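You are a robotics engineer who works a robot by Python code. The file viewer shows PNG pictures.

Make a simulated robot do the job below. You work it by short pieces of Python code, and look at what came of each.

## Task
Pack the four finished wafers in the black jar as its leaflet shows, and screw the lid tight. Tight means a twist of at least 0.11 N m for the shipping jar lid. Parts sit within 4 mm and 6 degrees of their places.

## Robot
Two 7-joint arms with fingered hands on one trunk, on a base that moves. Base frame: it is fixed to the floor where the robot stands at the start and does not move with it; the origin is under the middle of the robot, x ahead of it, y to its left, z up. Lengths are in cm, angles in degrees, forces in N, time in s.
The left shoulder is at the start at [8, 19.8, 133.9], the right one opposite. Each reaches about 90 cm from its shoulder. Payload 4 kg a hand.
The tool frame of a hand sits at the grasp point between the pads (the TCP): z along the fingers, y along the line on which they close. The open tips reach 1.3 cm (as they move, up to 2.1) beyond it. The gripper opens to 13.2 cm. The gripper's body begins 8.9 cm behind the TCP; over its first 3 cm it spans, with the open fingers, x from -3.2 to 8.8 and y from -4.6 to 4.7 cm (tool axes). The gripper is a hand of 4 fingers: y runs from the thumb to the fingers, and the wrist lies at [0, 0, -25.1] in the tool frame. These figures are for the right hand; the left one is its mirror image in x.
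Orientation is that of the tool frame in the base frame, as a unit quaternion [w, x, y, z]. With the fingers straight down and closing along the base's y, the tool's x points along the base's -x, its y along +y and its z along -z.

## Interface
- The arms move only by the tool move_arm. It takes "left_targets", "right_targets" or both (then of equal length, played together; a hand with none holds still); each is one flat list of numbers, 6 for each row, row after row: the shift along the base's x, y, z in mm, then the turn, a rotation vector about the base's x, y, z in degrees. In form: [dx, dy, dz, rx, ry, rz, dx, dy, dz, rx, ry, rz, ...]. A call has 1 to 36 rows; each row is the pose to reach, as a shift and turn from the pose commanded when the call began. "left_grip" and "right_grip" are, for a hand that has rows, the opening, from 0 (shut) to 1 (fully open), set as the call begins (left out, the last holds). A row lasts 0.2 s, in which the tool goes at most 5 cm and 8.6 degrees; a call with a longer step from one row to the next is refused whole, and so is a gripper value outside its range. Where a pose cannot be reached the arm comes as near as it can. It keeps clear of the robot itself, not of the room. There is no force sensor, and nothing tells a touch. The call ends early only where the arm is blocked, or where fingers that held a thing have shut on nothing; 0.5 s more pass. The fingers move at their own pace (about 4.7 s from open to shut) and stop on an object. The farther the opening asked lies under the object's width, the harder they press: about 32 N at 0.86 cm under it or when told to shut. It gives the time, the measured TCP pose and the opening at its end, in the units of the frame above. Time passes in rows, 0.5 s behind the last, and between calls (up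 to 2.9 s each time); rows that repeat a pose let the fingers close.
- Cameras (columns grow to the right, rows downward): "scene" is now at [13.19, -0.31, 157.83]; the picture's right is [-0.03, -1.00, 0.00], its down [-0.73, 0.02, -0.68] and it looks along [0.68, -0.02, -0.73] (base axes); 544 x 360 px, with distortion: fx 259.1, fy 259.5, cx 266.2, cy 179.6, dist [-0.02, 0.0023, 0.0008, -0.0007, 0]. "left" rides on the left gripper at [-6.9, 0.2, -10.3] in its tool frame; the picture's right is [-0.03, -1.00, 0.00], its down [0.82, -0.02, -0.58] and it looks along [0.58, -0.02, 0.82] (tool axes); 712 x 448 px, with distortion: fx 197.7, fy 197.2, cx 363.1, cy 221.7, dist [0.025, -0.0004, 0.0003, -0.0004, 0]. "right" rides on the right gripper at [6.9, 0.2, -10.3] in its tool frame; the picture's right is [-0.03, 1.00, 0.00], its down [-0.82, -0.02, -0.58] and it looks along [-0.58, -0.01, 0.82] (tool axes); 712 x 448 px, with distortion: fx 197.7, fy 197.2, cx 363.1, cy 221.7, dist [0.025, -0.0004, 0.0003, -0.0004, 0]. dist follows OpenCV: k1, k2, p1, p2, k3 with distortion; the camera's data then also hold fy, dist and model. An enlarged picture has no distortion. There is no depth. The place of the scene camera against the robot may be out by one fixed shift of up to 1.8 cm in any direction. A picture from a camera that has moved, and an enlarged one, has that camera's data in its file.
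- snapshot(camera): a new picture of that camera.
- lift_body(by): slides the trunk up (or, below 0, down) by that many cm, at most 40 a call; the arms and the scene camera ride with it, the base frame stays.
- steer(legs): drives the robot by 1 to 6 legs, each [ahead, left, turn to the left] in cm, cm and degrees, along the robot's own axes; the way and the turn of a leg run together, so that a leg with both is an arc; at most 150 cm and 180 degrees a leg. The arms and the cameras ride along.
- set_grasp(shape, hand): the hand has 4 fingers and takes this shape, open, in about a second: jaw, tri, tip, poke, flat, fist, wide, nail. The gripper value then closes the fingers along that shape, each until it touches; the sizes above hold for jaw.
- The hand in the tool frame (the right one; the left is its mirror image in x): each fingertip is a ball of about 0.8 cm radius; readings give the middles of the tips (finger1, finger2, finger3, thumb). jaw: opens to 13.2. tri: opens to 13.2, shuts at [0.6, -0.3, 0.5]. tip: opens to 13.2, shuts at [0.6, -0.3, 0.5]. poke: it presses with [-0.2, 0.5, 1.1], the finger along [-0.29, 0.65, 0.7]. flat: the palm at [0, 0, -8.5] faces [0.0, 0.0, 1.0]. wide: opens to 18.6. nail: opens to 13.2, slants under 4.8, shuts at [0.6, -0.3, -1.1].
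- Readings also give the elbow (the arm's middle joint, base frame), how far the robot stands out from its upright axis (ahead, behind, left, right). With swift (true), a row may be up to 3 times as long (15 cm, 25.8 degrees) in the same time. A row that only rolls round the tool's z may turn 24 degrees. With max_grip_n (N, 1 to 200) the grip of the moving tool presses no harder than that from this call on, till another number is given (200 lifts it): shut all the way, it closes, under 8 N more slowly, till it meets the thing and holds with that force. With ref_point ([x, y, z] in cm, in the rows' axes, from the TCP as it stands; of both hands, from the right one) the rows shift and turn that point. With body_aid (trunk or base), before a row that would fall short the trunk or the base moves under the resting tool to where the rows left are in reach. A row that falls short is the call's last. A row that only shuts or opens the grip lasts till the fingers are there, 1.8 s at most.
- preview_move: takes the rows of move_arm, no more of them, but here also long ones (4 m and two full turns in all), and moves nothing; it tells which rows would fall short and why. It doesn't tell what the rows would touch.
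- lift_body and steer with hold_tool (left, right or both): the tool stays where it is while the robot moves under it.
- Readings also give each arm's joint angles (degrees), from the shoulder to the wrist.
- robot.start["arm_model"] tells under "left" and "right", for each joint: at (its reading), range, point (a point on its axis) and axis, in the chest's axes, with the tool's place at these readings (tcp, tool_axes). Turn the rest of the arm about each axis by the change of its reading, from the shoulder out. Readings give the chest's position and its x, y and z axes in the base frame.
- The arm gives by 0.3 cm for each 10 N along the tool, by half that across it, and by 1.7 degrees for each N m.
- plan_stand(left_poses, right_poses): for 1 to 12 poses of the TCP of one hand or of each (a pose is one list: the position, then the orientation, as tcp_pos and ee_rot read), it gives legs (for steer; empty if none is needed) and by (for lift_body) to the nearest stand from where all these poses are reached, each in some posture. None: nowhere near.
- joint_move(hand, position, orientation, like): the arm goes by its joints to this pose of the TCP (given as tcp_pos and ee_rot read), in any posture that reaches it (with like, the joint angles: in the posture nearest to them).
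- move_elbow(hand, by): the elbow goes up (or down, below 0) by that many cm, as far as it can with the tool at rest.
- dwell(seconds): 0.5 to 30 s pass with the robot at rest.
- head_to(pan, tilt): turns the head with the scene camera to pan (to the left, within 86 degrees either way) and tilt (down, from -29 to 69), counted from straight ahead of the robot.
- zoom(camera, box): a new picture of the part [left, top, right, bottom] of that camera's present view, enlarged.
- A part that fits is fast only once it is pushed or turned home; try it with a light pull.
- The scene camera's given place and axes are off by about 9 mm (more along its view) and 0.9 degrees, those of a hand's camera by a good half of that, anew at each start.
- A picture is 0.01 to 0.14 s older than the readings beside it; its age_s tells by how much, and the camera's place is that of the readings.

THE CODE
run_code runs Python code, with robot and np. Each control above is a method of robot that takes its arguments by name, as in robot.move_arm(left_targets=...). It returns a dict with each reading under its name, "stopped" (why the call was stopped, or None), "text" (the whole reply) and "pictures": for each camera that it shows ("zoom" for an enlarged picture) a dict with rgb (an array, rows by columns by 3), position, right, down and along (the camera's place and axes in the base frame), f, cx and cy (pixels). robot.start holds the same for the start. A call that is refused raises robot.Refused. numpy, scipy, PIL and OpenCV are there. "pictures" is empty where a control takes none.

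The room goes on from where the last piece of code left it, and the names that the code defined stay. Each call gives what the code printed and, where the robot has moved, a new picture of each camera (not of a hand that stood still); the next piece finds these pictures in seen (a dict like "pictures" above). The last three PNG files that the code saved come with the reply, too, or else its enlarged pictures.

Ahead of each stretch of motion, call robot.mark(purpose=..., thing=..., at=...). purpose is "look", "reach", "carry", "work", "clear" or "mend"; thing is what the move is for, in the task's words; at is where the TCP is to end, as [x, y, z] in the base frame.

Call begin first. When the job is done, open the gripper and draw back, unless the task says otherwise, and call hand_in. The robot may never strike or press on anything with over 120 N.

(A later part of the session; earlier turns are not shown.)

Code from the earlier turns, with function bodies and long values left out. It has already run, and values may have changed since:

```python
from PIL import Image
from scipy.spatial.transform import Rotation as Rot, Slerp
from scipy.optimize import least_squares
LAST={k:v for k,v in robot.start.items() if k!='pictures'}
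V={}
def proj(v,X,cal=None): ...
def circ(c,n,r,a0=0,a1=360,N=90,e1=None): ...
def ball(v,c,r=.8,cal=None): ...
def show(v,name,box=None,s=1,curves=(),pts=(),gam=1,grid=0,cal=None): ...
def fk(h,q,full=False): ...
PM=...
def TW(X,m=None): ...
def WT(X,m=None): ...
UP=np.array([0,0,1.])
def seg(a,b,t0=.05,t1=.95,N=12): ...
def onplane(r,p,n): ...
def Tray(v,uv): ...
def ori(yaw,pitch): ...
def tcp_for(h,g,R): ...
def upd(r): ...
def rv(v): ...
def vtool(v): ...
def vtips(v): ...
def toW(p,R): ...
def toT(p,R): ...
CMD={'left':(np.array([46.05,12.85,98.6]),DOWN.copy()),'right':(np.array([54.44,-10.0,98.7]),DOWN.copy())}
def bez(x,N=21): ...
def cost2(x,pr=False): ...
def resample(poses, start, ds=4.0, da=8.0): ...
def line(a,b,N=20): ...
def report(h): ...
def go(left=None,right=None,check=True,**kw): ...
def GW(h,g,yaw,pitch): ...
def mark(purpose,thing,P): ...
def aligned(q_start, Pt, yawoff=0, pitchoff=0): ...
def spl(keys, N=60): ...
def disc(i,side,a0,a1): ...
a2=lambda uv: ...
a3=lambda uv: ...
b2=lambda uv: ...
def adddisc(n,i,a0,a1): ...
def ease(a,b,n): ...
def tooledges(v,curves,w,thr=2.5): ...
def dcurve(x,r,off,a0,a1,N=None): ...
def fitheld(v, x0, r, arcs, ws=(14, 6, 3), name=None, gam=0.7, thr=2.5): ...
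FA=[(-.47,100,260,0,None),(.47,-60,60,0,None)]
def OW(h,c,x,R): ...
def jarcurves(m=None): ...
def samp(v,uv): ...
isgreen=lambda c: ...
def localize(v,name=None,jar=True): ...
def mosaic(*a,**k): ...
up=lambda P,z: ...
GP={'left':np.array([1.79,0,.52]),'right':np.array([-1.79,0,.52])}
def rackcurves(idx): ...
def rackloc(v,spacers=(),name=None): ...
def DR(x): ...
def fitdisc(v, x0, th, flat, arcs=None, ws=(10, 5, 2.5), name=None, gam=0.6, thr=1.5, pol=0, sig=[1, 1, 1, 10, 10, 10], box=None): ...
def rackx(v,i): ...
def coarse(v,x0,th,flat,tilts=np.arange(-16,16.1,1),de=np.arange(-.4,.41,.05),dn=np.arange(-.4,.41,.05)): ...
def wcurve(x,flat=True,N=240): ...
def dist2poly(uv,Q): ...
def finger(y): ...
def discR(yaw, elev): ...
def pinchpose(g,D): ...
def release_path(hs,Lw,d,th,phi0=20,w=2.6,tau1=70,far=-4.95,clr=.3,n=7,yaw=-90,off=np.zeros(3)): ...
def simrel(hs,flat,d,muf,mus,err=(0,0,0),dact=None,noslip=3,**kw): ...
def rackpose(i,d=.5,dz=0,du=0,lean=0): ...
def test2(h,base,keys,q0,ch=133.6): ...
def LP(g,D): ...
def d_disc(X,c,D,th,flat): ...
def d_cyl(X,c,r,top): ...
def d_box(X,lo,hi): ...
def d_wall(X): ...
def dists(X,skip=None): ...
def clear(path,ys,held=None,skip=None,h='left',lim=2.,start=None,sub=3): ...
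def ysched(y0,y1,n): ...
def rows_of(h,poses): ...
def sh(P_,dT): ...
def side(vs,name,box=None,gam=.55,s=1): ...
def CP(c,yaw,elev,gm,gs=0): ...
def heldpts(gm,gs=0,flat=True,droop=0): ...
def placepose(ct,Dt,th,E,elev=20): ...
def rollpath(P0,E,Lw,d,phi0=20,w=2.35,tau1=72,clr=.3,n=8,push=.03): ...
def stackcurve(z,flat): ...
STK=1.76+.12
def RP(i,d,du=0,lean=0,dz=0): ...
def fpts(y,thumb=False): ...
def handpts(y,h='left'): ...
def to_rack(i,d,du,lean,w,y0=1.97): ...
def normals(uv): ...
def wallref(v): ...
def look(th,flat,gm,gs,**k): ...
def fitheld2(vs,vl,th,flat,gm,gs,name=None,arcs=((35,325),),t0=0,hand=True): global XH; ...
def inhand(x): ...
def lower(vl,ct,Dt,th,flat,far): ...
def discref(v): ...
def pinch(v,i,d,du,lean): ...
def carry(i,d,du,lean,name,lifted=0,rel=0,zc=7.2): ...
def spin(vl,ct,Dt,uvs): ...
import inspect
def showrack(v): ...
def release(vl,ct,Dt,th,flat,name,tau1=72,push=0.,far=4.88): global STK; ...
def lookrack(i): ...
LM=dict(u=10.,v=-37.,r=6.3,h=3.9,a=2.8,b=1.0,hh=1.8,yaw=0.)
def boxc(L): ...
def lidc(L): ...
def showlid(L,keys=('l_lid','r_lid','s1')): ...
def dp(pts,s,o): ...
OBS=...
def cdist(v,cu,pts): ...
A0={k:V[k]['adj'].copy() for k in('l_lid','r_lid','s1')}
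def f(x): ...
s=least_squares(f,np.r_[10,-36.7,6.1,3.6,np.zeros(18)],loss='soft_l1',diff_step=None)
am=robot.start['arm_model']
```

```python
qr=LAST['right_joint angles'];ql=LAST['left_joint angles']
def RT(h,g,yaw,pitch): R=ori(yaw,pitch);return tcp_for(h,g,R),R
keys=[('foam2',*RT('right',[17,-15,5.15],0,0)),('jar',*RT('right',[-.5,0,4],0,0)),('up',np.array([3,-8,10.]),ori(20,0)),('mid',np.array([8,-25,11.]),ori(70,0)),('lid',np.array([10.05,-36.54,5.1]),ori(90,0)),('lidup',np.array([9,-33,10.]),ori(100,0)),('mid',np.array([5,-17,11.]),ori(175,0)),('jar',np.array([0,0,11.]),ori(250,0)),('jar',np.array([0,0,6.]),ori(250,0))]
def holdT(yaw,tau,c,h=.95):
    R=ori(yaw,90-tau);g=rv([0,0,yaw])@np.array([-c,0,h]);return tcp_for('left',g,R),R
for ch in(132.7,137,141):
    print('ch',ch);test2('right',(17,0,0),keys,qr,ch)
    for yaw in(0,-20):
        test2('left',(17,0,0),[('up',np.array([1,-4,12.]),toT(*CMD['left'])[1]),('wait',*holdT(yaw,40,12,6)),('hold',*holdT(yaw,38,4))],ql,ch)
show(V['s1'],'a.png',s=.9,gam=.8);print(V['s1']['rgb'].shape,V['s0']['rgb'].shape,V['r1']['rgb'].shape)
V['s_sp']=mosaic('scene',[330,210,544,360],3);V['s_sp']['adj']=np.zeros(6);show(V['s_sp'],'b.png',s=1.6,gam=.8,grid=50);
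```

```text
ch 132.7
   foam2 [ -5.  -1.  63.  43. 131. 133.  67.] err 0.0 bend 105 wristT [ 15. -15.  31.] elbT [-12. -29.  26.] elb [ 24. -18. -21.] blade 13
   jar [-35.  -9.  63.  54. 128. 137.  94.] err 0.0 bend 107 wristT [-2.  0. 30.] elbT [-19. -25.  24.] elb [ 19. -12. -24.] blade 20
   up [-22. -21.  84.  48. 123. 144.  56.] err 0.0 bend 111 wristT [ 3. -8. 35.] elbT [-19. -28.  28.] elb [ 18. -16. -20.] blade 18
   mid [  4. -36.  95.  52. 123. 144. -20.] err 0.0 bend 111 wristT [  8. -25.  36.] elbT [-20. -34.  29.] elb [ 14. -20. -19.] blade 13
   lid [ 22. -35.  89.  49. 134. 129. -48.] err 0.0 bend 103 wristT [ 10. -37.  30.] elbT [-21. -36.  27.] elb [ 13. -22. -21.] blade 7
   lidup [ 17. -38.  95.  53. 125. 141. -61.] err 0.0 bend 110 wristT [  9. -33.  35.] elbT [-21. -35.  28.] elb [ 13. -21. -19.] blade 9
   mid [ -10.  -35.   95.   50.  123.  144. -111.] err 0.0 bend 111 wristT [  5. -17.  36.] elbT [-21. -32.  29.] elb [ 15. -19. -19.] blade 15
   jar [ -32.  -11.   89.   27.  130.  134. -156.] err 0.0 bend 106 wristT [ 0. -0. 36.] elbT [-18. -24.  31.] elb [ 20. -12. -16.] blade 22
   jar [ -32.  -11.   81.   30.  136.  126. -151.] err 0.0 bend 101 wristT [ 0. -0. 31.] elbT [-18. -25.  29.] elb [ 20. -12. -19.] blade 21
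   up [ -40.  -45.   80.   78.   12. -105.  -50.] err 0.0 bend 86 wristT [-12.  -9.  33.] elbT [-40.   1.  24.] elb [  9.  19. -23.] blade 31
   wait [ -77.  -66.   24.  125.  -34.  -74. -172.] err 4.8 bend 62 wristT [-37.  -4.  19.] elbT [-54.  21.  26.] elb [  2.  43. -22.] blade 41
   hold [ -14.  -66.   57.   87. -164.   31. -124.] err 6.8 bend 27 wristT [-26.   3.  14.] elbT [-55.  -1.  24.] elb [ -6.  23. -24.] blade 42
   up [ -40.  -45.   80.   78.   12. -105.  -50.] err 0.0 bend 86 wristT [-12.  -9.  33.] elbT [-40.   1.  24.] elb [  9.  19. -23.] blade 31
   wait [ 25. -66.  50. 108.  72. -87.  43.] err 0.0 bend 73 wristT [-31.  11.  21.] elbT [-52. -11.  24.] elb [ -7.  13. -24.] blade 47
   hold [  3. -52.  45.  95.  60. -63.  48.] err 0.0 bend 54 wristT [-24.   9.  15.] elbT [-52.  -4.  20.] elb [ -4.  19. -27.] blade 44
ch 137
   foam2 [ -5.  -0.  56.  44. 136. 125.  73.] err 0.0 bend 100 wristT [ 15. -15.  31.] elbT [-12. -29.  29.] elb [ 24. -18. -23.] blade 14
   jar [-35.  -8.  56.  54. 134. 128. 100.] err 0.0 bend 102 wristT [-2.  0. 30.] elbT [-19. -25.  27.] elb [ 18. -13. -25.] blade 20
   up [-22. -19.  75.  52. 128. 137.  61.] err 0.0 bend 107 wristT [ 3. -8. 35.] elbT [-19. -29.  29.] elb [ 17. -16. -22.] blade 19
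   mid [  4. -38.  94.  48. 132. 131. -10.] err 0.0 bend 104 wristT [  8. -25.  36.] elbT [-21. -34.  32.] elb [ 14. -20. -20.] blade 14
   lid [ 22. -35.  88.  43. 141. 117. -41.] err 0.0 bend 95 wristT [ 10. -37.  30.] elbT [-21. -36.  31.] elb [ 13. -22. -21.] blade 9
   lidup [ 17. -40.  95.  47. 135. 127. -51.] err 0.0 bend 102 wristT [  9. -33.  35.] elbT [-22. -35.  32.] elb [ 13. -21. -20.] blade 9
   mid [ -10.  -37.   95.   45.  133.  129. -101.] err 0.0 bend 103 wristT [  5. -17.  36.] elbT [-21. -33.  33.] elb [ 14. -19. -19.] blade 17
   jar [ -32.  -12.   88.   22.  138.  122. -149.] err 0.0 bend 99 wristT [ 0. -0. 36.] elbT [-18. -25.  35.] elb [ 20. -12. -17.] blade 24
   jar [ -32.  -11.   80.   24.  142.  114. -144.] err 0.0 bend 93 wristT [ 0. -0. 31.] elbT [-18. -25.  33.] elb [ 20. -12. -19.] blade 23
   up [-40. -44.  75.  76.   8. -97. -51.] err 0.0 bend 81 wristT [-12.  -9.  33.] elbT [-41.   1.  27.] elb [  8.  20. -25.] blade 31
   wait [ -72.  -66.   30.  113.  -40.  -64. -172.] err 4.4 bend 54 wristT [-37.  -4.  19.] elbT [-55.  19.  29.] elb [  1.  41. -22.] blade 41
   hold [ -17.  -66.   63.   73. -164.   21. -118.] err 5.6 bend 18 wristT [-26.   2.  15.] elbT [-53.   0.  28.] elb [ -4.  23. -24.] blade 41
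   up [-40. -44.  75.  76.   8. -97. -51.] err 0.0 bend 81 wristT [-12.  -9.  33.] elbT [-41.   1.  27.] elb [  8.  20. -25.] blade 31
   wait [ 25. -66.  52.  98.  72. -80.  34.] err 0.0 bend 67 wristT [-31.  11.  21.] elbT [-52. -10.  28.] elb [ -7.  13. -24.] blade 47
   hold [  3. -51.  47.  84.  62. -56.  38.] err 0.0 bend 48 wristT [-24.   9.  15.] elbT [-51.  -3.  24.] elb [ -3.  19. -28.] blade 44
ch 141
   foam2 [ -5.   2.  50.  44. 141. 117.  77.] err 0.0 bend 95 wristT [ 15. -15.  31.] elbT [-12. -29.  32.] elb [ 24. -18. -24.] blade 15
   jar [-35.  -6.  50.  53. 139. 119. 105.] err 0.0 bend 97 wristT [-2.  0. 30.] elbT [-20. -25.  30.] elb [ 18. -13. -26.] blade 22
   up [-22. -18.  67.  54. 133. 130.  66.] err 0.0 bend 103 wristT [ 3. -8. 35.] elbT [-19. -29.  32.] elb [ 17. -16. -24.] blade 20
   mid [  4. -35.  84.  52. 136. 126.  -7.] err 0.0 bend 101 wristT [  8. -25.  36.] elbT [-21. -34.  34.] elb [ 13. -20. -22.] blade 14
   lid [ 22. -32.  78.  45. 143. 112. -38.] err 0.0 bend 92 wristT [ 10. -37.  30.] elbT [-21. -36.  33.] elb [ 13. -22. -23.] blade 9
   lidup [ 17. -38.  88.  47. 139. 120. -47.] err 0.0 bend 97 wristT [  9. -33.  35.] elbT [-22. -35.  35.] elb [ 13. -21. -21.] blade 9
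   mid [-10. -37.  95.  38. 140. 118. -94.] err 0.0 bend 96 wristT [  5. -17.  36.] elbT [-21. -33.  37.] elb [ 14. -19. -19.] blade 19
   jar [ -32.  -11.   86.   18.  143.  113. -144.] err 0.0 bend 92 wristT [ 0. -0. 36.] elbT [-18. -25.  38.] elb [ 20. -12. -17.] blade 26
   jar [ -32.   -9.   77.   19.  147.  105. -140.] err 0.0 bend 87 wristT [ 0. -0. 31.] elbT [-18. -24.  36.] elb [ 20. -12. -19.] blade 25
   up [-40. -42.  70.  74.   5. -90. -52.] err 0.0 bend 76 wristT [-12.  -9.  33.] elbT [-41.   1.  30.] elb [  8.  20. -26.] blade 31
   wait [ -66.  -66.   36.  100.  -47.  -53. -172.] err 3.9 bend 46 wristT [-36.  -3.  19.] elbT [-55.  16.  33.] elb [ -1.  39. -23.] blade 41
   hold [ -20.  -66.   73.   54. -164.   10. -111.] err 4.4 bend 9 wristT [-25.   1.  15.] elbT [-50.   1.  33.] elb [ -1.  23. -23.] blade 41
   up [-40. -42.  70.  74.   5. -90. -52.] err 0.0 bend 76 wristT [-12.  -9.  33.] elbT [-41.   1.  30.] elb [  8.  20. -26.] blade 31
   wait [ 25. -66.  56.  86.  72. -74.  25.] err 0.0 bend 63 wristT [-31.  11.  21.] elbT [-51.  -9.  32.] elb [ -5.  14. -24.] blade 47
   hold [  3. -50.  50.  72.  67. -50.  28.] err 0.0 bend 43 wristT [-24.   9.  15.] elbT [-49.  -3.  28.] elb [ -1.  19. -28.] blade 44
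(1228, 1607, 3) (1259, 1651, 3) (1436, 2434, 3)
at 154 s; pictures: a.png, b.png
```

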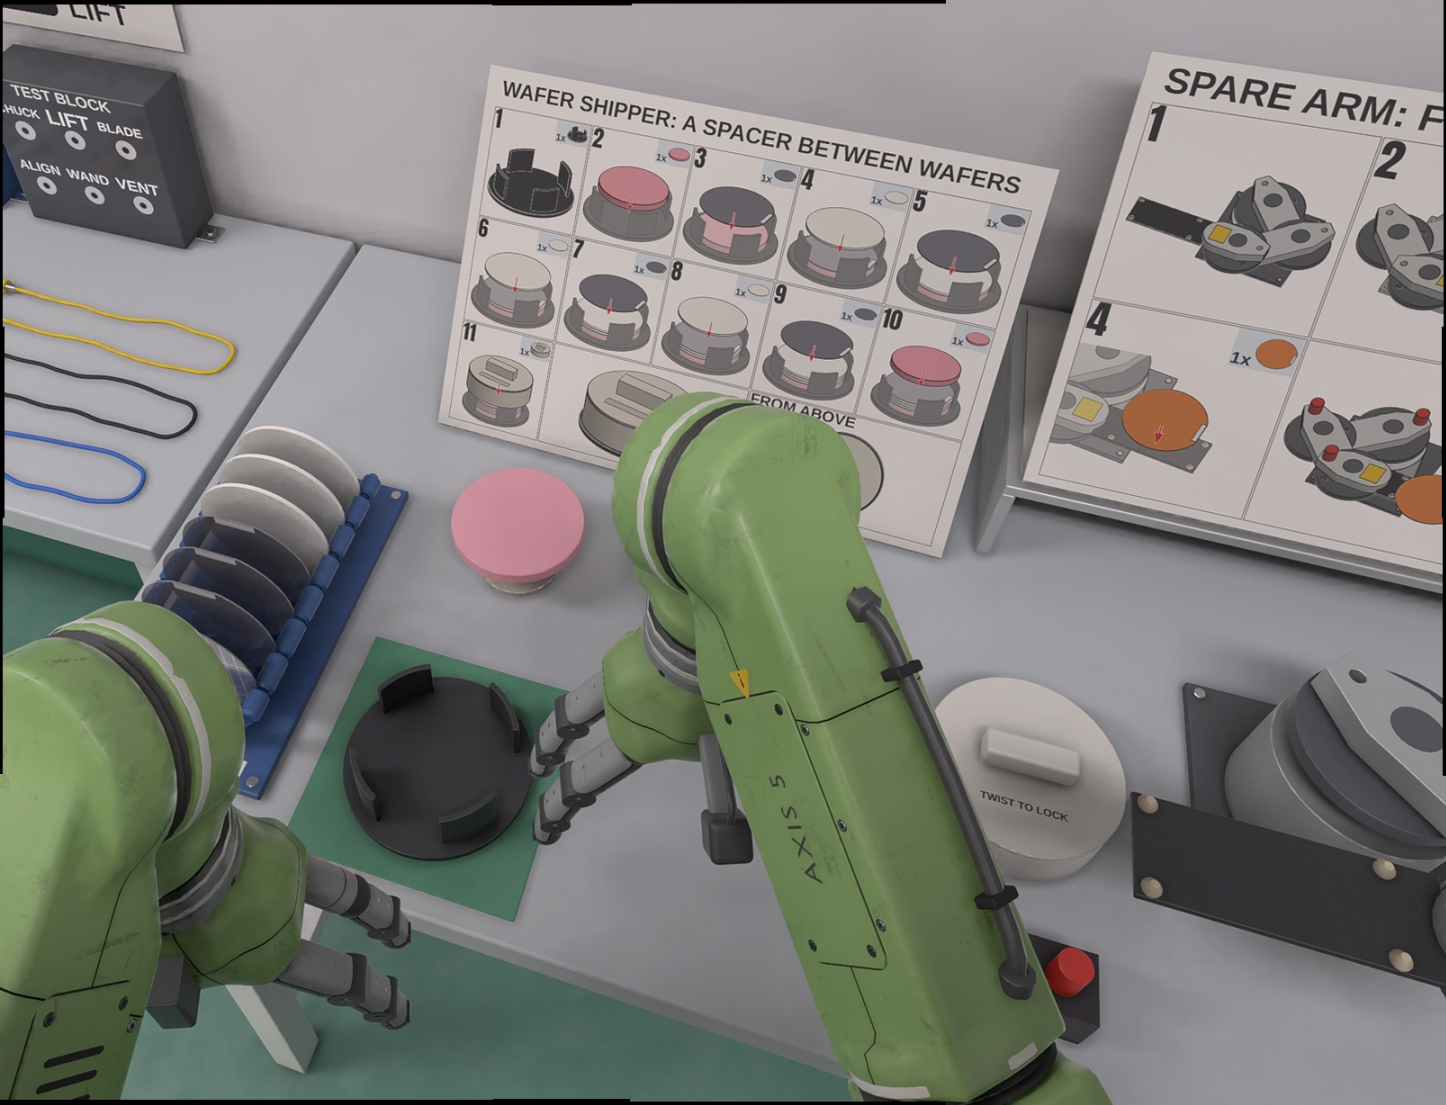

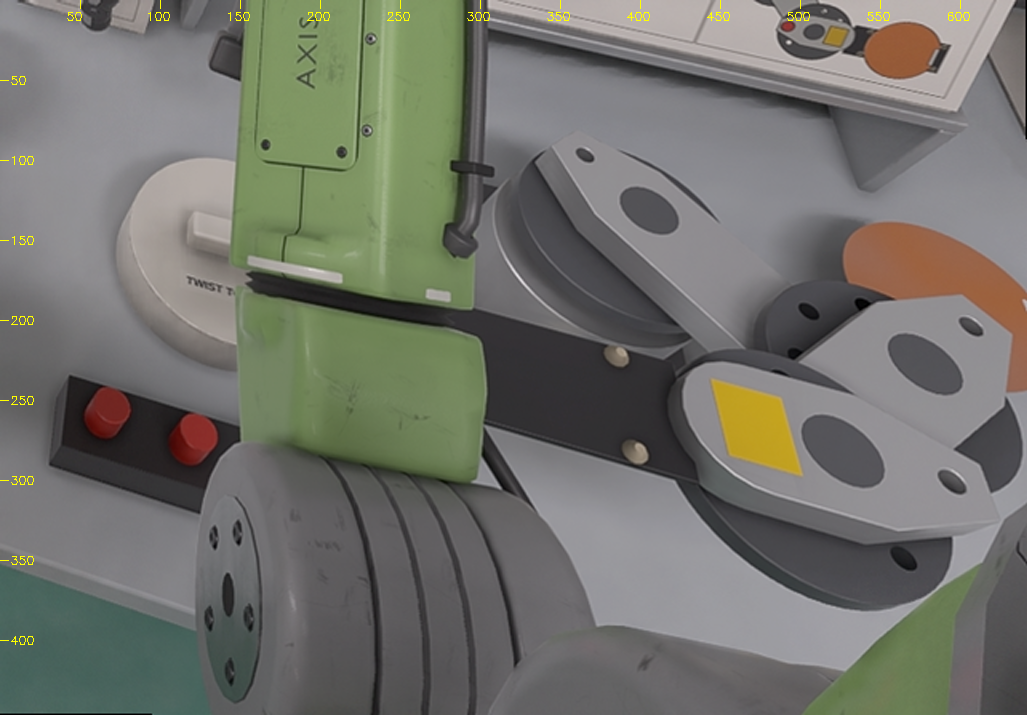

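```python
Z180=rv([0,0,180])
def waitT(yaw,tau,rad,h): return rv([0,0,yaw])@np.array([-rad,0,h]),ori(yaw,90-tau)@Z180
def bladed(q,ch,base=(16.95,-.15)):
    _,_,pts,ax=fk('right',np.array(q,float),True);T_=WT(pts+[*base,ch]);F=np.vstack([seg(T_[3],T_[4],0,1),seg(T_[4],T_[5],0,1)])
    return np.linalg.norm(np.maximum(0,np.maximum([-4.2,-60,19.4]-F,F-[1,-37.2,20.2])),axis=1).min().round(1),T_[4].round(0)
print('now',bladed(qr,132.7),bladed([22,-35,89,49,134,129,-48],132.7),bladed([22,-35,88,43,141,117,-41],137),bladed([22,-32,78,45,143,112,-38],141))
for yaw,tau in((-20,35),(-28,35),(-35,35),(-28,42)):
    print(yaw,tau);test2('left',(17,0,0),[('up',np.array([1,-4,13.]),toT(*CMD['left'])[1]),('wait',*waitT(yaw,tau,11,3)),('wedge',*waitT(yaw,tau,7.3,1.25))],ql,139.7)
# the same poses relative to the chest, tested at the present trunk height
for yaw,tau in((-28,35),):
    Pw=up(toW(*waitT(yaw,tau,11,3)),-7);P2=up(toW(*waitT(yaw,tau,7.3,1.25)),-7)
    print(robot.preview_move(left_targets=rows_of('left',line(CMD['left'],Pw,10)+[P2]))['text'])
```

```text
now (np.float64(10.4), array([ -6., -33.,  30.])) (np.float64(6.7), array([-10., -36.,  26.])) (np.float64(8.9), array([-10., -36.,  28.])) (np.float64(9.2), array([-11., -36.,  29.]))
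-20 35
   up [-40. -43.  73.  75.   7. -94. -51.] err 0.0 bend 79 wristT [-12.  -9.  34.] elbT [-41.   1.  30.] elb [  8.  20. -25.] blade 31
   wait [  20.  -55.   42.   90.   76.  -69. -156.] err 0.0 bend 59 wristT [-30.  11.  17.] elbT [-51.  -8.  28.] elb [ -5.  15. -27.] blade 46
   wedge [   9.  -50.   41.   85.   71.  -58. -153.] err 0.0 bend 49 wristT [-26.  10.  16.] elbT [-51.  -5.  27.] elb [ -4.  18. -28.] blade 45
-28 35
   up [-40. -43.  73.  75.   7. -94. -51.] err 0.0 bend 79 wristT [-12.  -9.  34.] elbT [-41.   1.  30.] elb [  8.  20. -25.] blade 31
   wait [  26.  -50.   47.   83.   81.  -84. -157.] err 0.0 bend 71 wristT [-28.  15.  17.] elbT [-48.  -7.  27.] elb [ -2.  15. -28.] blade 48
   wedge [  16.  -46.   44.   79.   77.  -73. -156.] err 0.0 bend 62 wristT [-25.  13.  16.] elbT [-48.  -4.  26.] elb [ -1.  17. -29.] blade 46
-35 35
   up [-40. -43.  73.  75.   7. -94. -51.] err 0.0 bend 79 wristT [-12.  -9.  34.] elbT [-41.   1.  30.] elb [  8.  20. -25.] blade 31
   wait [  28.  -45.   50.   75.   85.  -95. -156.] err 0.0 bend 79 wristT [-26.  18.  17.] elbT [-45.  -4.  26.] elb [  2.  16. -28.] blade 50
   wedge [  19.  -41.   47.   72.   81.  -84. -157.] err 0.0 bend 71 wristT [-23.  16.  16.] elbT [-45.  -3.  26.] elb [  2.  18. -29.] blade 48
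-28 42
   up [-40. -43.  73.  75.   7. -94. -51.] err 0.0 bend 79 wristT [-12.  -9.  34.] elbT [-41.   1.  30.] elb [  8.  20. -25.] blade 31
   wait [  20.  -53.   51.   84.   72.  -82. -149.] err 0.0 bend 69 wristT [-26.  14.  20.] elbT [-48.  -6.  28.] elb [ -2.  16. -27.] blade 48
   wedge [  11.  -48.   49.   79.   67.  -72. -146.] err 0.0 bend 61 wristT [-23.  12.  18.] elbT [-48.  -3.  27.] elb [ -1.  18. -28.] blade 46
left hand would fall short: row 8, 9, 10, 11 (row 8: the arm would meet the robot's body; short by 0.7 cm and 1.0 degrees; another posture of the arm reaches the last pose; with body_aid the robot looks for a place from which the rows are in reach)
left fingertips at the last pose, as now bent (base frame): [[55.7, 8.9, 77.6], [57.1, 7.3, 80.5], [60.1, 9.9, 80.5], [58.8, 11.5, 77.6]]
at 154 s; pictures: scene
```

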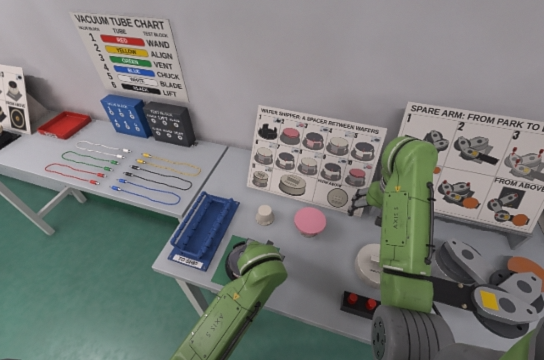

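```python
for tau in(35,42,50):
    for yaw in(20,10,0,-10,-20,-30,-45):
        Pw=up(toW(*waitT(yaw,tau,10,3)),-7);P2=up(toW(*waitT(yaw,tau,7.3,1.25)),-7)
        t=robot.preview_move(left_targets=rows_of('left',line(CMD['left'],Pw,12)+line(Pw,P2,3)))['text'];print(tau,yaw,t.split('\n')[0][:170])
```

```text
35 20 every row is in reach
35 10 every row is in reach
35 0 every row is in reach
35 -10 every row is in reach
35 -20 left hand would fall short: row 11, 12, 13, 14, 15 (row 11: the arm would meet the robot's body; short by 0.6 cm and 1.0 degrees; the last pose is in reach with the trunk
35 -30 left hand would fall short: row 10, 11, 12, 13, 14, 15 (row 10: the arm would meet the robot's body; short by 1.0 cm and 3.0 degrees; another posture of the arm reaches t
35 -45 every row is in reach
42 20 every row is in reach
42 10 every row is in reach
42 0 every row is in reach
42 -10 every row is in reach
42 -20 left hand would fall short: row 12, 13, 14 (row 12: the arm would meet the robot's body; short by 1.4 cm and 2.0 degrees; another posture of the arm reaches the last pose
42 -30 left hand would fall short: row 11, 12, 13, 14, 15 (row 11: the arm would meet the robot's body; short by 1.6 cm and 3.0 degrees; another posture of the arm reaches the l
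42 -45 every row is in reach
50 20 every row is in reach
50 10 every row is in reach
50 0 every row is in reach
50 -10 every row is in reach
50 -20 every row is in reach
50 -30 every row is in reach
50 -45 every row is in reach
at 154 s; pictures: scene
```

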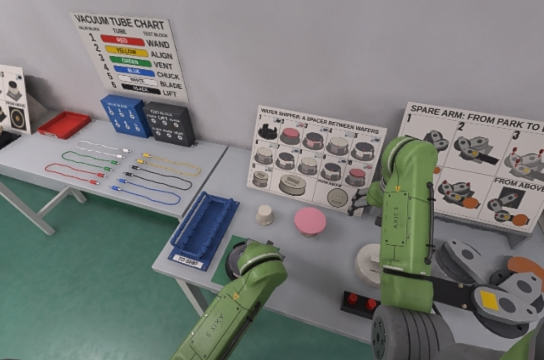

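```python
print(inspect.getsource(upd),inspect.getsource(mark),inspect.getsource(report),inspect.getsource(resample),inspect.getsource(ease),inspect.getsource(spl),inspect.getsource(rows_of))
mark('clear','fourth wafer',up(CMD['left'],7))
r=upd(robot.lift_body(by=7))
for h in('left','right'): CMD[h]=up(CMD[h],7);report(h)
print(r['stopped'])
```

```text
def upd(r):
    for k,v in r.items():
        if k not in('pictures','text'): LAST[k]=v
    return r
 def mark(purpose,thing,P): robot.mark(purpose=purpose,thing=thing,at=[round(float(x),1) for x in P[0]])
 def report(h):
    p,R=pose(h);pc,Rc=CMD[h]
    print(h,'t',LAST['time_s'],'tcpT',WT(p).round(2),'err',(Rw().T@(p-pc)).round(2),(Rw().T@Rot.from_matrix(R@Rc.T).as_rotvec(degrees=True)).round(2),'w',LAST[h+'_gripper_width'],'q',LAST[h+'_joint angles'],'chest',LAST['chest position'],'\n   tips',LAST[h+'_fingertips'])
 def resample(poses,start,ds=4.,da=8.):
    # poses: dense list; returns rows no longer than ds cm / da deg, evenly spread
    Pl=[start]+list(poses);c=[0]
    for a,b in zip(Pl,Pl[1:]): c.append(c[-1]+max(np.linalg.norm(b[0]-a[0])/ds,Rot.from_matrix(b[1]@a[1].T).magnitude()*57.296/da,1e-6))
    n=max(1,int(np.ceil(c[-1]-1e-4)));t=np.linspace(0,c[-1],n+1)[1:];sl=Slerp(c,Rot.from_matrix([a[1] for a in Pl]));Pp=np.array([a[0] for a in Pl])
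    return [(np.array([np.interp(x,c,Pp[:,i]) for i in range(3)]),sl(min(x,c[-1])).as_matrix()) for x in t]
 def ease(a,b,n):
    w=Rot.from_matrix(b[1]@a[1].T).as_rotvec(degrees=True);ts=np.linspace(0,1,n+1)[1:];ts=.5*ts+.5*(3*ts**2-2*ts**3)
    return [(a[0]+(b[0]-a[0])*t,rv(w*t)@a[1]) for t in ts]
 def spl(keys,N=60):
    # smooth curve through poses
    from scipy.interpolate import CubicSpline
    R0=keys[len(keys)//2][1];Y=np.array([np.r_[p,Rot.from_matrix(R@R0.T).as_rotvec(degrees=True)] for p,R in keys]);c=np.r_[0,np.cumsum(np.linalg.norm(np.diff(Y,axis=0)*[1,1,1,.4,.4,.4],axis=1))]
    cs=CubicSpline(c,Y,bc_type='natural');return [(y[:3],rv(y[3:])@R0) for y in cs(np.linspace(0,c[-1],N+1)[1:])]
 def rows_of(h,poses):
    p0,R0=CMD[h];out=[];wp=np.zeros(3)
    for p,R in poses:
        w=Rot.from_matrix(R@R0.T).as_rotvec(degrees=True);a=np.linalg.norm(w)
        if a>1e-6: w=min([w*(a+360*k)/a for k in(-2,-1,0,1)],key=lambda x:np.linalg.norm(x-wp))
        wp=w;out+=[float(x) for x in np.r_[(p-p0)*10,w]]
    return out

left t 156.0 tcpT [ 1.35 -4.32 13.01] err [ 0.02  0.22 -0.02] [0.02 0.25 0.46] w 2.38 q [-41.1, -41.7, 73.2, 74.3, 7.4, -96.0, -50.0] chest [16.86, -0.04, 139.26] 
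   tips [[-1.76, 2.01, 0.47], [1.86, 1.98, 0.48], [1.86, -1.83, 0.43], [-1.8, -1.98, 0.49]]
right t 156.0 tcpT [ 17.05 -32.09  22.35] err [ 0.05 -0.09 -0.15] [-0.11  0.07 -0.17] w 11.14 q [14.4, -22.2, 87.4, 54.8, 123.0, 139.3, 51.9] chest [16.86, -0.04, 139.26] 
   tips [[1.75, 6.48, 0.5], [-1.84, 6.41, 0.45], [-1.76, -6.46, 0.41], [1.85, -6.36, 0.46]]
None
at 156 s; pictures: scene, right, left
```

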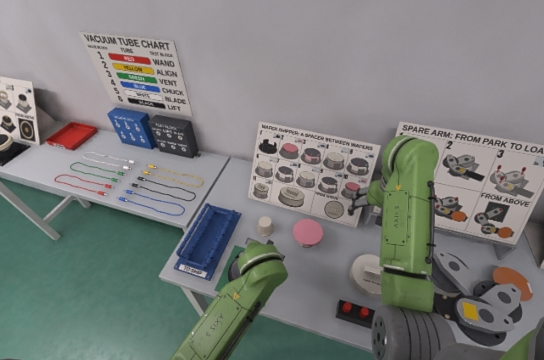

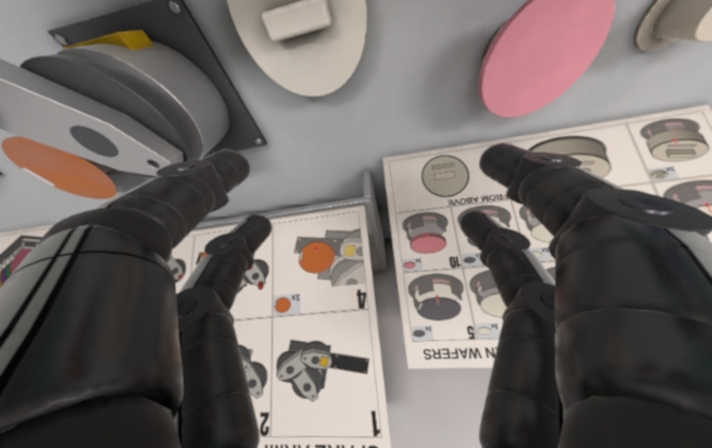

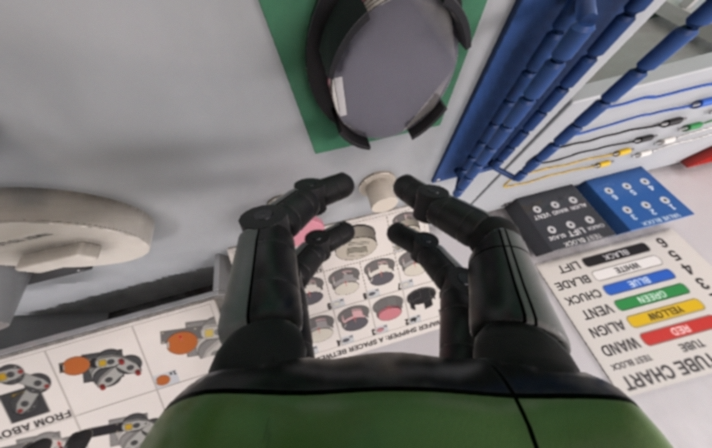

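```python
def even(poses,start,n):
    Pl=[start]+list(poses);c=[0]
    for a,b in zip(Pl,Pl[1:]): c.append(c[-1]+max(np.linalg.norm(b[0]-a[0])/3,Rot.from_matrix(b[1]@a[1].T).magnitude()*57.296/7.5,1e-6))
    ts=np.linspace(0,1,n+1)[1:];ts=.7*ts+.3*(3*ts**2-2*ts**3);sl=Slerp(c,Rot.from_matrix([a[1] for a in Pl]));Pp=np.array([a[0] for a in Pl])
    return [(np.array([np.interp(x,c,Pp[:,i]) for i in range(3)]),sl(min(x,c[-1])).as_matrix()) for x in ts*c[-1]]
def steps(Pl,st): Pl=[st]+Pl;return max(np.linalg.norm(b[0]-a[0]) for a,b in zip(Pl,Pl[1:])).round(2),round(max(Rot.from_matrix(b[1]@a[1].T).magnitude()*57.296 for a,b in zip(Pl,Pl[1:])),2)
Pw=toW(*waitT(0,35,10,3));L=line(CMD['left'],Pw,10)
PL=even(spl([CMD['left'],(TW([-4,-2.5,11]),L[4][1]),(TW([-8.3,-.8,6.5]),L[7][1]),Pw]),CMD['left'],17)
print(steps(PL,CMD['left']));clear(PL,np.minimum(1.97+.3*np.arange(1,18),4.3),lim=3.5)
Pf=GW('right',[PM['f2u']-.5,PM['f2v'],9],0,0);L=line(CMD['right'],Pf,10)
PR=even(spl([CMD['right'],(TW([16,-21,17]),L[5][1]),Pf]),CMD['right'],13)
print(steps(PR,CMD['right']));clear(PR,6.4,h='right',lim=5)
print(robot.preview_move(left_targets=rows_of('left',PL),right_targets=rows_of('right',PR+[PR[-1]]*4))['text'])
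print(FA)
```

```text
(np.float64(1.13), 2.43)
clearance [((0.34, 16), ('hand', 'table')), ((2.84, 14), ('hand', 'wall'))]
(np.float64(1.95), 1.45)
clearance [((3.06, 12), ('hand', 'foam2'))]
every row is in reach
left fingertips at the last pose, as now bent (base frame): [[51.9, 6.1, 86.3], [53.8, 5.4, 89.2], [55.2, 9.0, 89.2], [53.3, 9.8, 86.3]]
right fingertips at the last pose, as now bent (base frame): [[71.8, -8.8, 94.0], [75.1, -10.1, 94.0], [70.5, -22.0, 93.9], [67.2, -20.7, 94.0]]
[(-0.47, 100, 260, 0, None), (0.47, -60, 60, 0, None)]
at 156 s; pictures: scene
```

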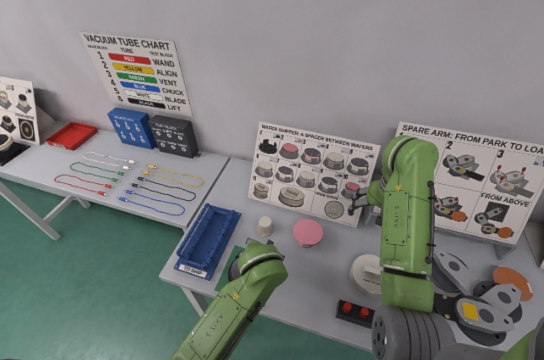

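```python
Pw=toW(*waitT(0,35,10.2,3.2));L=line(CMD['left'],Pw,10)
PL=even(spl([CMD['left'],(TW([-4,-2.5,10.5]),L[4][1]),(TW([-8.2,-.8,6.3]),L[7][1]),Pw]),CMD['left'],11)
L=line(CMD['right'],Pf,10)
PR=even(spl([CMD['right'],(TW([16,-20.5,16.5]),L[5][1]),Pf]),CMD['right'],11)
print(steps(PL,CMD['left']),steps(PR,CMD['right']))
mark('reach','top foam',GW('right',[PM['f2u']-.5,PM['f2v'],5.15],0,0))
go(left=PL,right=PR,left_grip=7/13.2)
vs=mosaic('scene',[207,222,297,302],6);localize(vs);show(vs,'b.png',s=2,gam=.55,curves=[stackcurve(STK,True)]+jarcurves()[:1])
vf=mosaic('right',[170,20,560,300],3);vf['adj']=np.zeros(6)
show(vf,'a.png',gam=.7,curves=[TW(np.vstack([circ([PM['f2u'],PM['f2v'],h],UP,4.93,0,360,90) for h in(5.41,4.46)])),np.vstack([ball(vf,c) for c in vtips(vf)])]);
```

```text
(np.float64(1.71), 3.57) (np.float64(2.3), 1.67)
left t 159.0 tcpT [-10.27   0.09   3.13] err [-0.07  0.09 -0.07] [-0.26  0.47 -0.15] w 6.92 q [-27.0, -64.4, 42.5, 94.9, -9.0, -22.1, -67.1] chest [16.77, -0.11, 139.22] 
   tips [[-1.8, 4.33, 0.43], [1.84, 4.25, 0.51], [1.78, -4.2, 0.47], [-1.83, -4.27, 0.48]]
right t 159.0 tcpT [ 15.08 -15.09   9.4 ] err [-0.12 -0.11 -0.12] [ 0.2   0.15 -0.33] w 11.14 q [-5.2, -0.5, 57.7, 45.5, 133.9, 128.8, 70.4] chest [16.77, -0.11, 139.22] 
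   tips [[1.75, 6.48, 0.5], [-1.84, 6.41, 0.45], [-1.76, -6.46, 0.41], [1.85, -6.36, 0.46]]
["left joints allow a turn about the tool's z of: [110.0, -240.0]", "right joints allow a turn about the tool's z of: [110.0, -250.0]"]
loc n [50, 49, 21, 44, 87] med 0.08 adj [ 0.03 -0.05  0.06  0.03  0.   -0.01] jar [ 0.02 -0.  ] err vs cmd [-0.15 -0.09  5.41] [ 0.07 -0.07 -0.02]
at 159 s; pictures: scene, right, left, b.png, a.png
```

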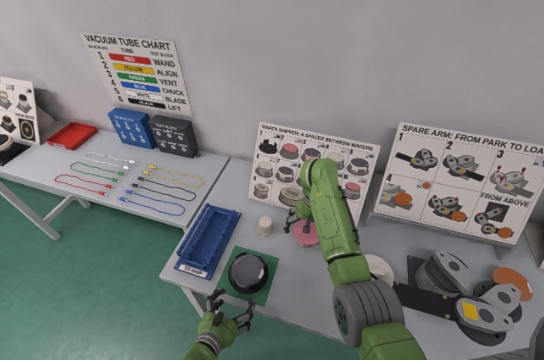

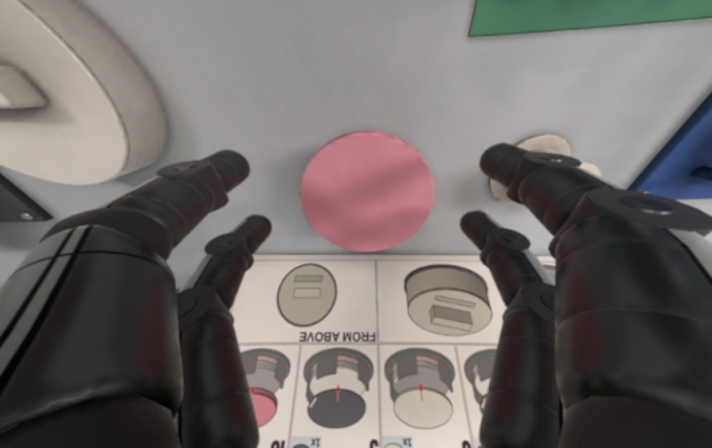

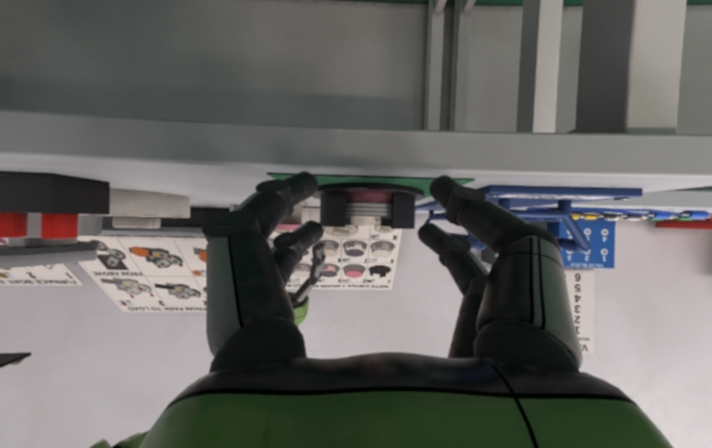

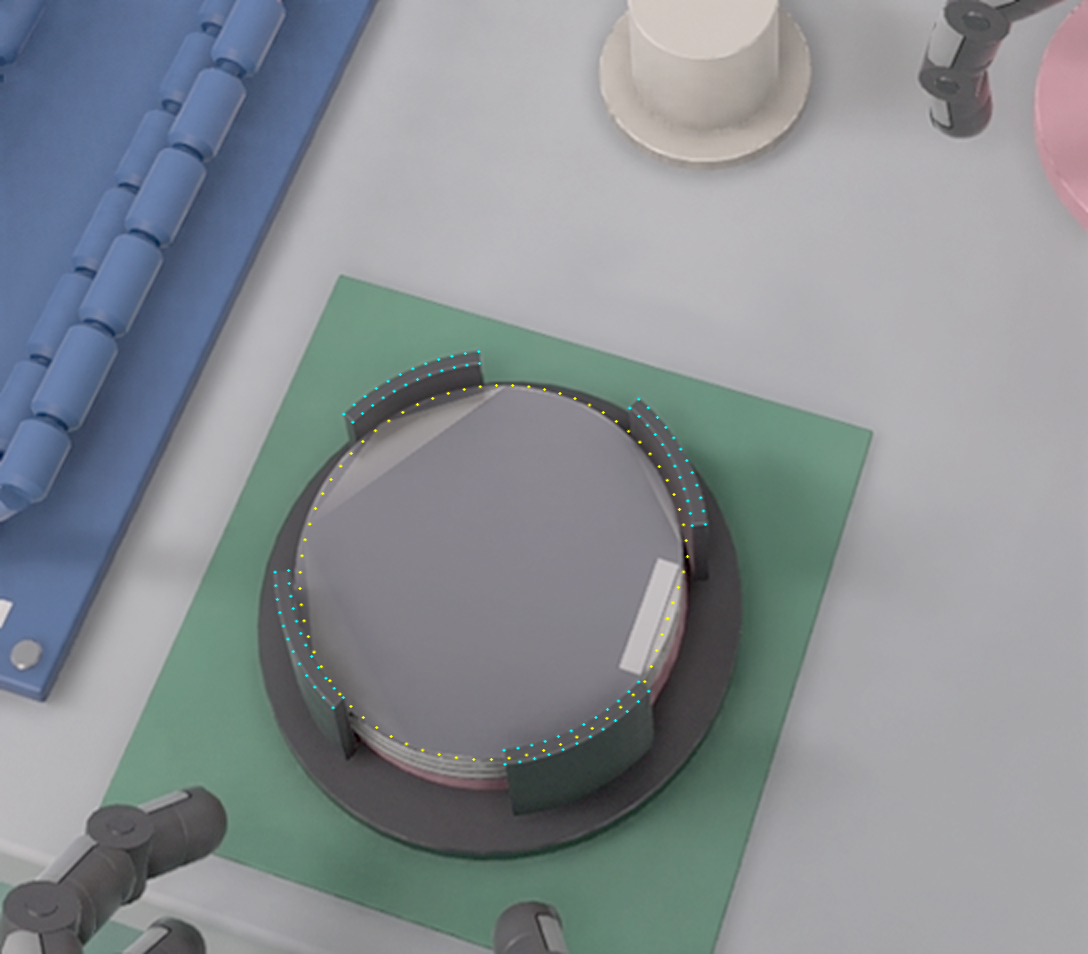

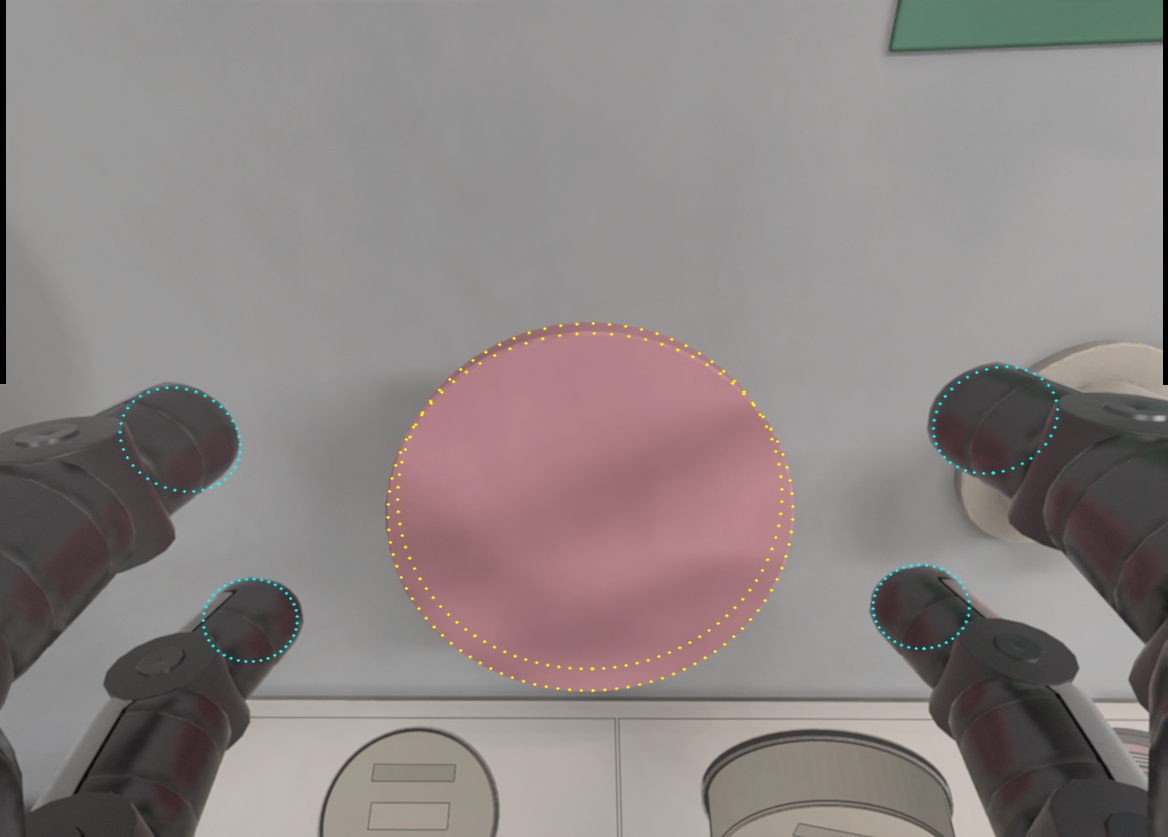

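```python
a,b=[onplane(Tray(vs,dp(uv,2,[0,0])),np.array([0,0,STK]),np.array([0,0,1.])) for uv in((659,560),(620,668))];print('mark',a.round(2),b.round(2),np.degrees(np.arctan2((a-b)[1],(a-b)[0])).round(1))
CMD['right']=vtool(vf);Pg=GW('right',[PM['f2u']-.5,PM['f2v'],5.15],0,0)
go(right=[up(Pg,z) for z in(3.0,1.7,.55,0)])
go(right=[Pg]*4,right_grip=9.4/13.2,max_grip_n=6)
mark('carry','top foam',GW('right',[-.5,0,STK+.7],0,0))
go(right=[up(Pg,z) for z in(.3,1.0)])
vh=mosaic('right',[245,140,482,289],3)
x=fitheld(vh,[-2.3,0,.7,0,0],4.93,FA,name='a.png')
vside=mosaic('left',[308,160,428,235],6);vside['adj']=np.zeros(6)
Image.fromarray(show(vside,None,s=1.8,gam=.55,curves=jarcurves()[:1])[::-1,::-1]).save('b.png')
```

```text
mark [ 1.4  -4.04  3.14] [-1.58 -4.01  3.14] -0.7
right t 160.3 tcpT [ 15.36 -14.93   5.74] err [0.16 0.05 0.07] [-0.04  0.23  0.12] w 11.14 q [-5.2, 1.6, 50.8, 45.8, 138.3, 121.6, 74.3] chest [16.79, -0.1, 139.23] 
   tips [[1.75, 6.48, 0.5], [-1.84, 6.41, 0.45], [-1.76, -6.46, 0.41], [1.85, -6.36, 0.46]]
["right joints allow a turn about the tool's z of: [100.0, -250.0]"]
right t 162.1 tcpT [ 15.36 -15.05   5.6 ] err [ 0.15 -0.07 -0.07] [0.07 0.25 0.12] w 9.38 q [-5.2, 1.4, 50.8, 45.9, 138.3, 121.5, 74.4] chest [16.78, -0.1, 139.22] 
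   tips [[1.83, 5.49, 0.42], [-1.8, 5.55, 0.54], [-1.85, -5.57, 0.53], [1.79, -5.52, 0.54]]
["right joints allow a turn about the tool's z of: [100.0, -250.0]"]
right t 163.0 tcpT [ 15.23 -14.88   6.68] err [0.03 0.1  0.01] [0.11 0.02 0.26] w 9.54 q [-5.2, 1.3, 52.3, 45.9, 137.1, 123.5, 73.2] chest [16.77, -0.1, 139.22] 
   tips [[1.83, 5.49, 0.42], [-1.83, 5.42, 0.58], [-1.85, -5.57, 0.53], [1.79, -5.52, 0.54]]
["right joints allow a turn about the tool's z of: [100.0, -250.0]"]
held [-2.34 -0.03  0.66  0.54  1.15] n 70 med 0.23 | table centre [ 17.59 -14.93   6.01] normal [0.021 0.008 1.   ]
at 163 s; pictures: scene, right, a.png, b.png
```

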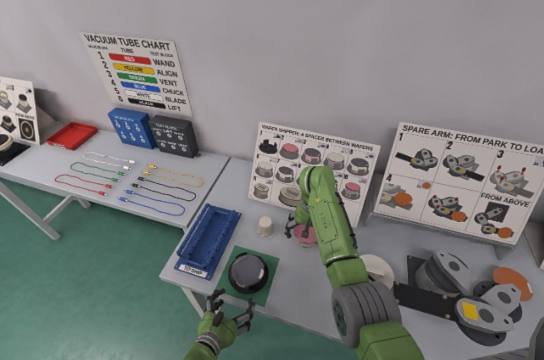

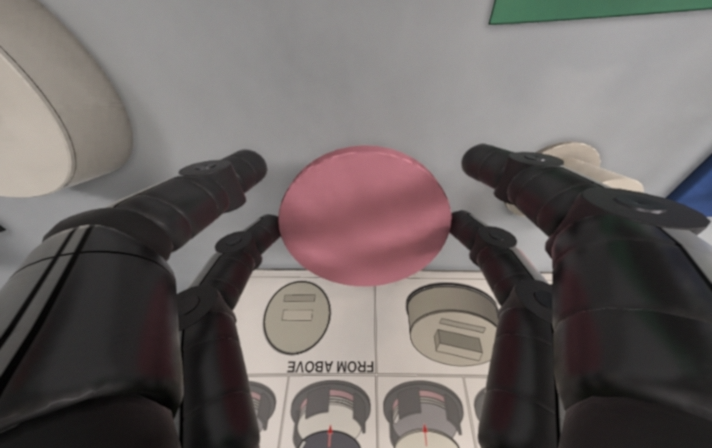

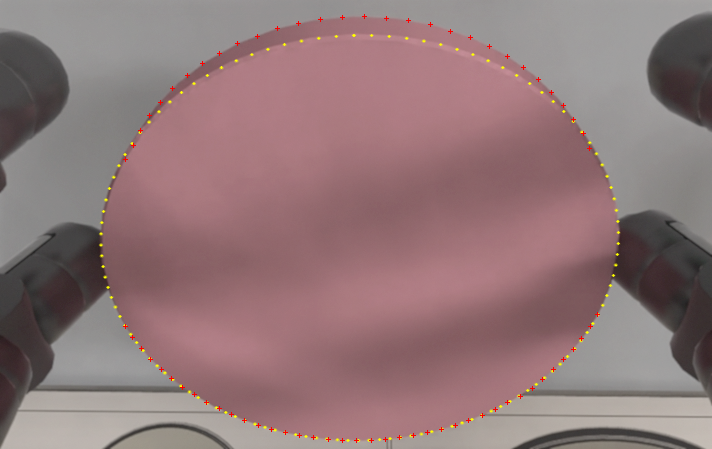

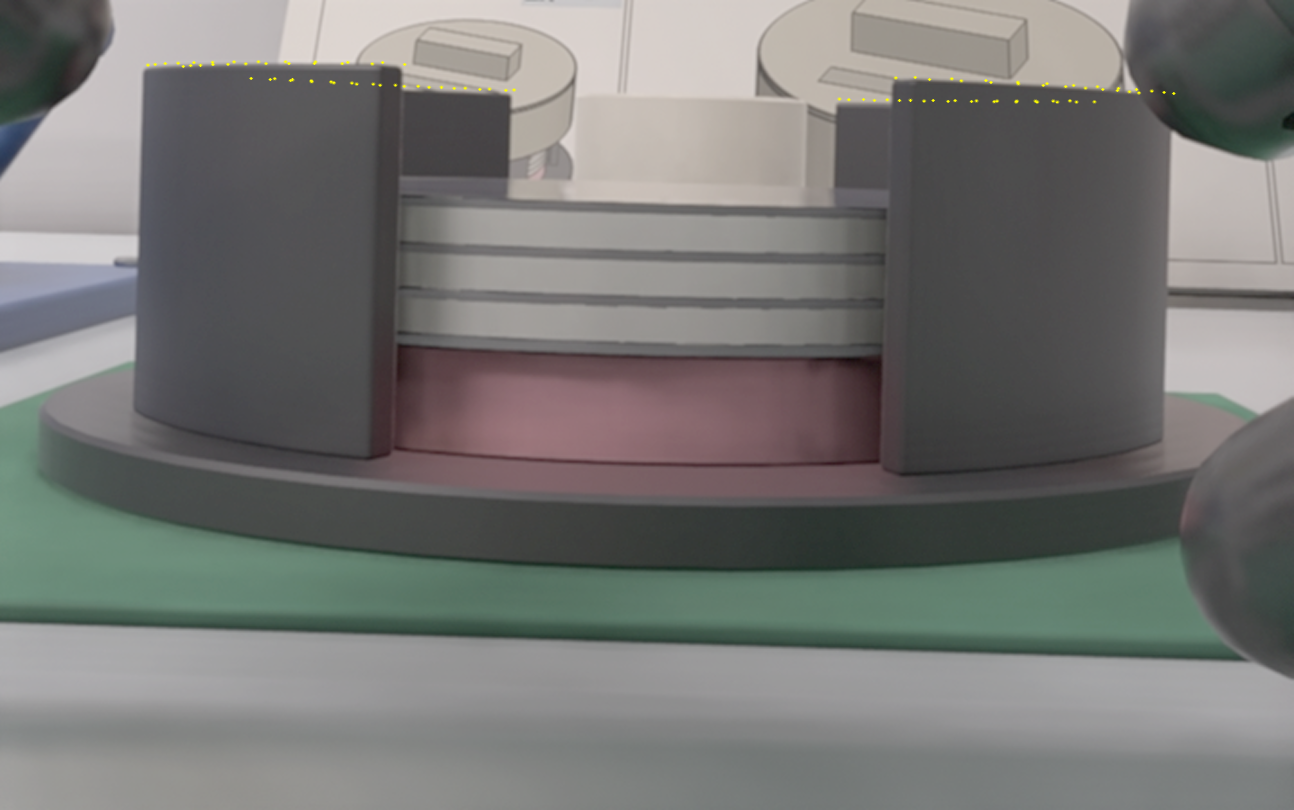

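```python
STK=2.98;R0_=ori(0,0)
keys=[CMD['right']]+[OW('right',c,x,R0_) for c in([15.8,-13.5,7.0],[8.8,-7.4,7.7],[1.8,-1.5,6.6],[0,0,5.4])]
PR=even(spl(keys),CMD['right'],12);print(steps(PR,CMD['right']))
go(right=PR)
v=mosaic('right',[170,60,560,340],3);localize(v)
x=fitheld(v,x,4.93,FA)
p,R=vtool(v);show(v,'a.png',gam=.6,curves=[p+dcurve(x,4.93,-.47,0,360,120)@R.T]+jarcurves()[:1])
def sideview(name='b.png',box=[298,160,438,260],curves=(),gam=.55,s=1.6):
    vs_=mosaic('left',box,6);vs_['adj']=np.zeros(6)
    if name: Image.fromarray(show(vs_,None,s=s,gam=gam,curves=curves)[::-1,::-1]).save(name)
    return vs_
sideview(curves=[np.vstack([p+dcurve(x,4.93,o,0,360,60)@R.T for o in(-.46,.46)])]);
```

```text
(np.float64(2.27), 0.0)
right t 165.9 tcpT [-2.38  0.14  5.92] err [-0.04  0.1  -0.15] [-0.13  0.09  0.26] w 9.46 q [-34.8, -5.8, 50.6, 57.6, 134.1, 128.4, 99.8] chest [16.84, 0.15, 139.34] 
   tips [[1.83, 5.49, 0.42], [-1.82, 5.5, 0.51], [-1.79, -5.55, 0.43], [1.79, -5.52, 0.54]]
["right joints allow a turn about the tool's z of: [80.0, -280.0]"]
loc n [2, 27, 47, 28, 54] med 0.11 adj [ 0.03  0.03 -0.03  0.   -0.1  -0.05] jar [ 0.01 -0.01] err vs cmd [-0.06  0.08 -0.05] [-0.05 -0.01  0.18]
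held [-2.34  0.    0.64  0.36  1.14] n 69 med 0.23 | table centre [-0.06  0.12  5.37] normal [0.02  0.007 1.   ]
at 166 s; pictures: scene, right, a.png, b.png
```

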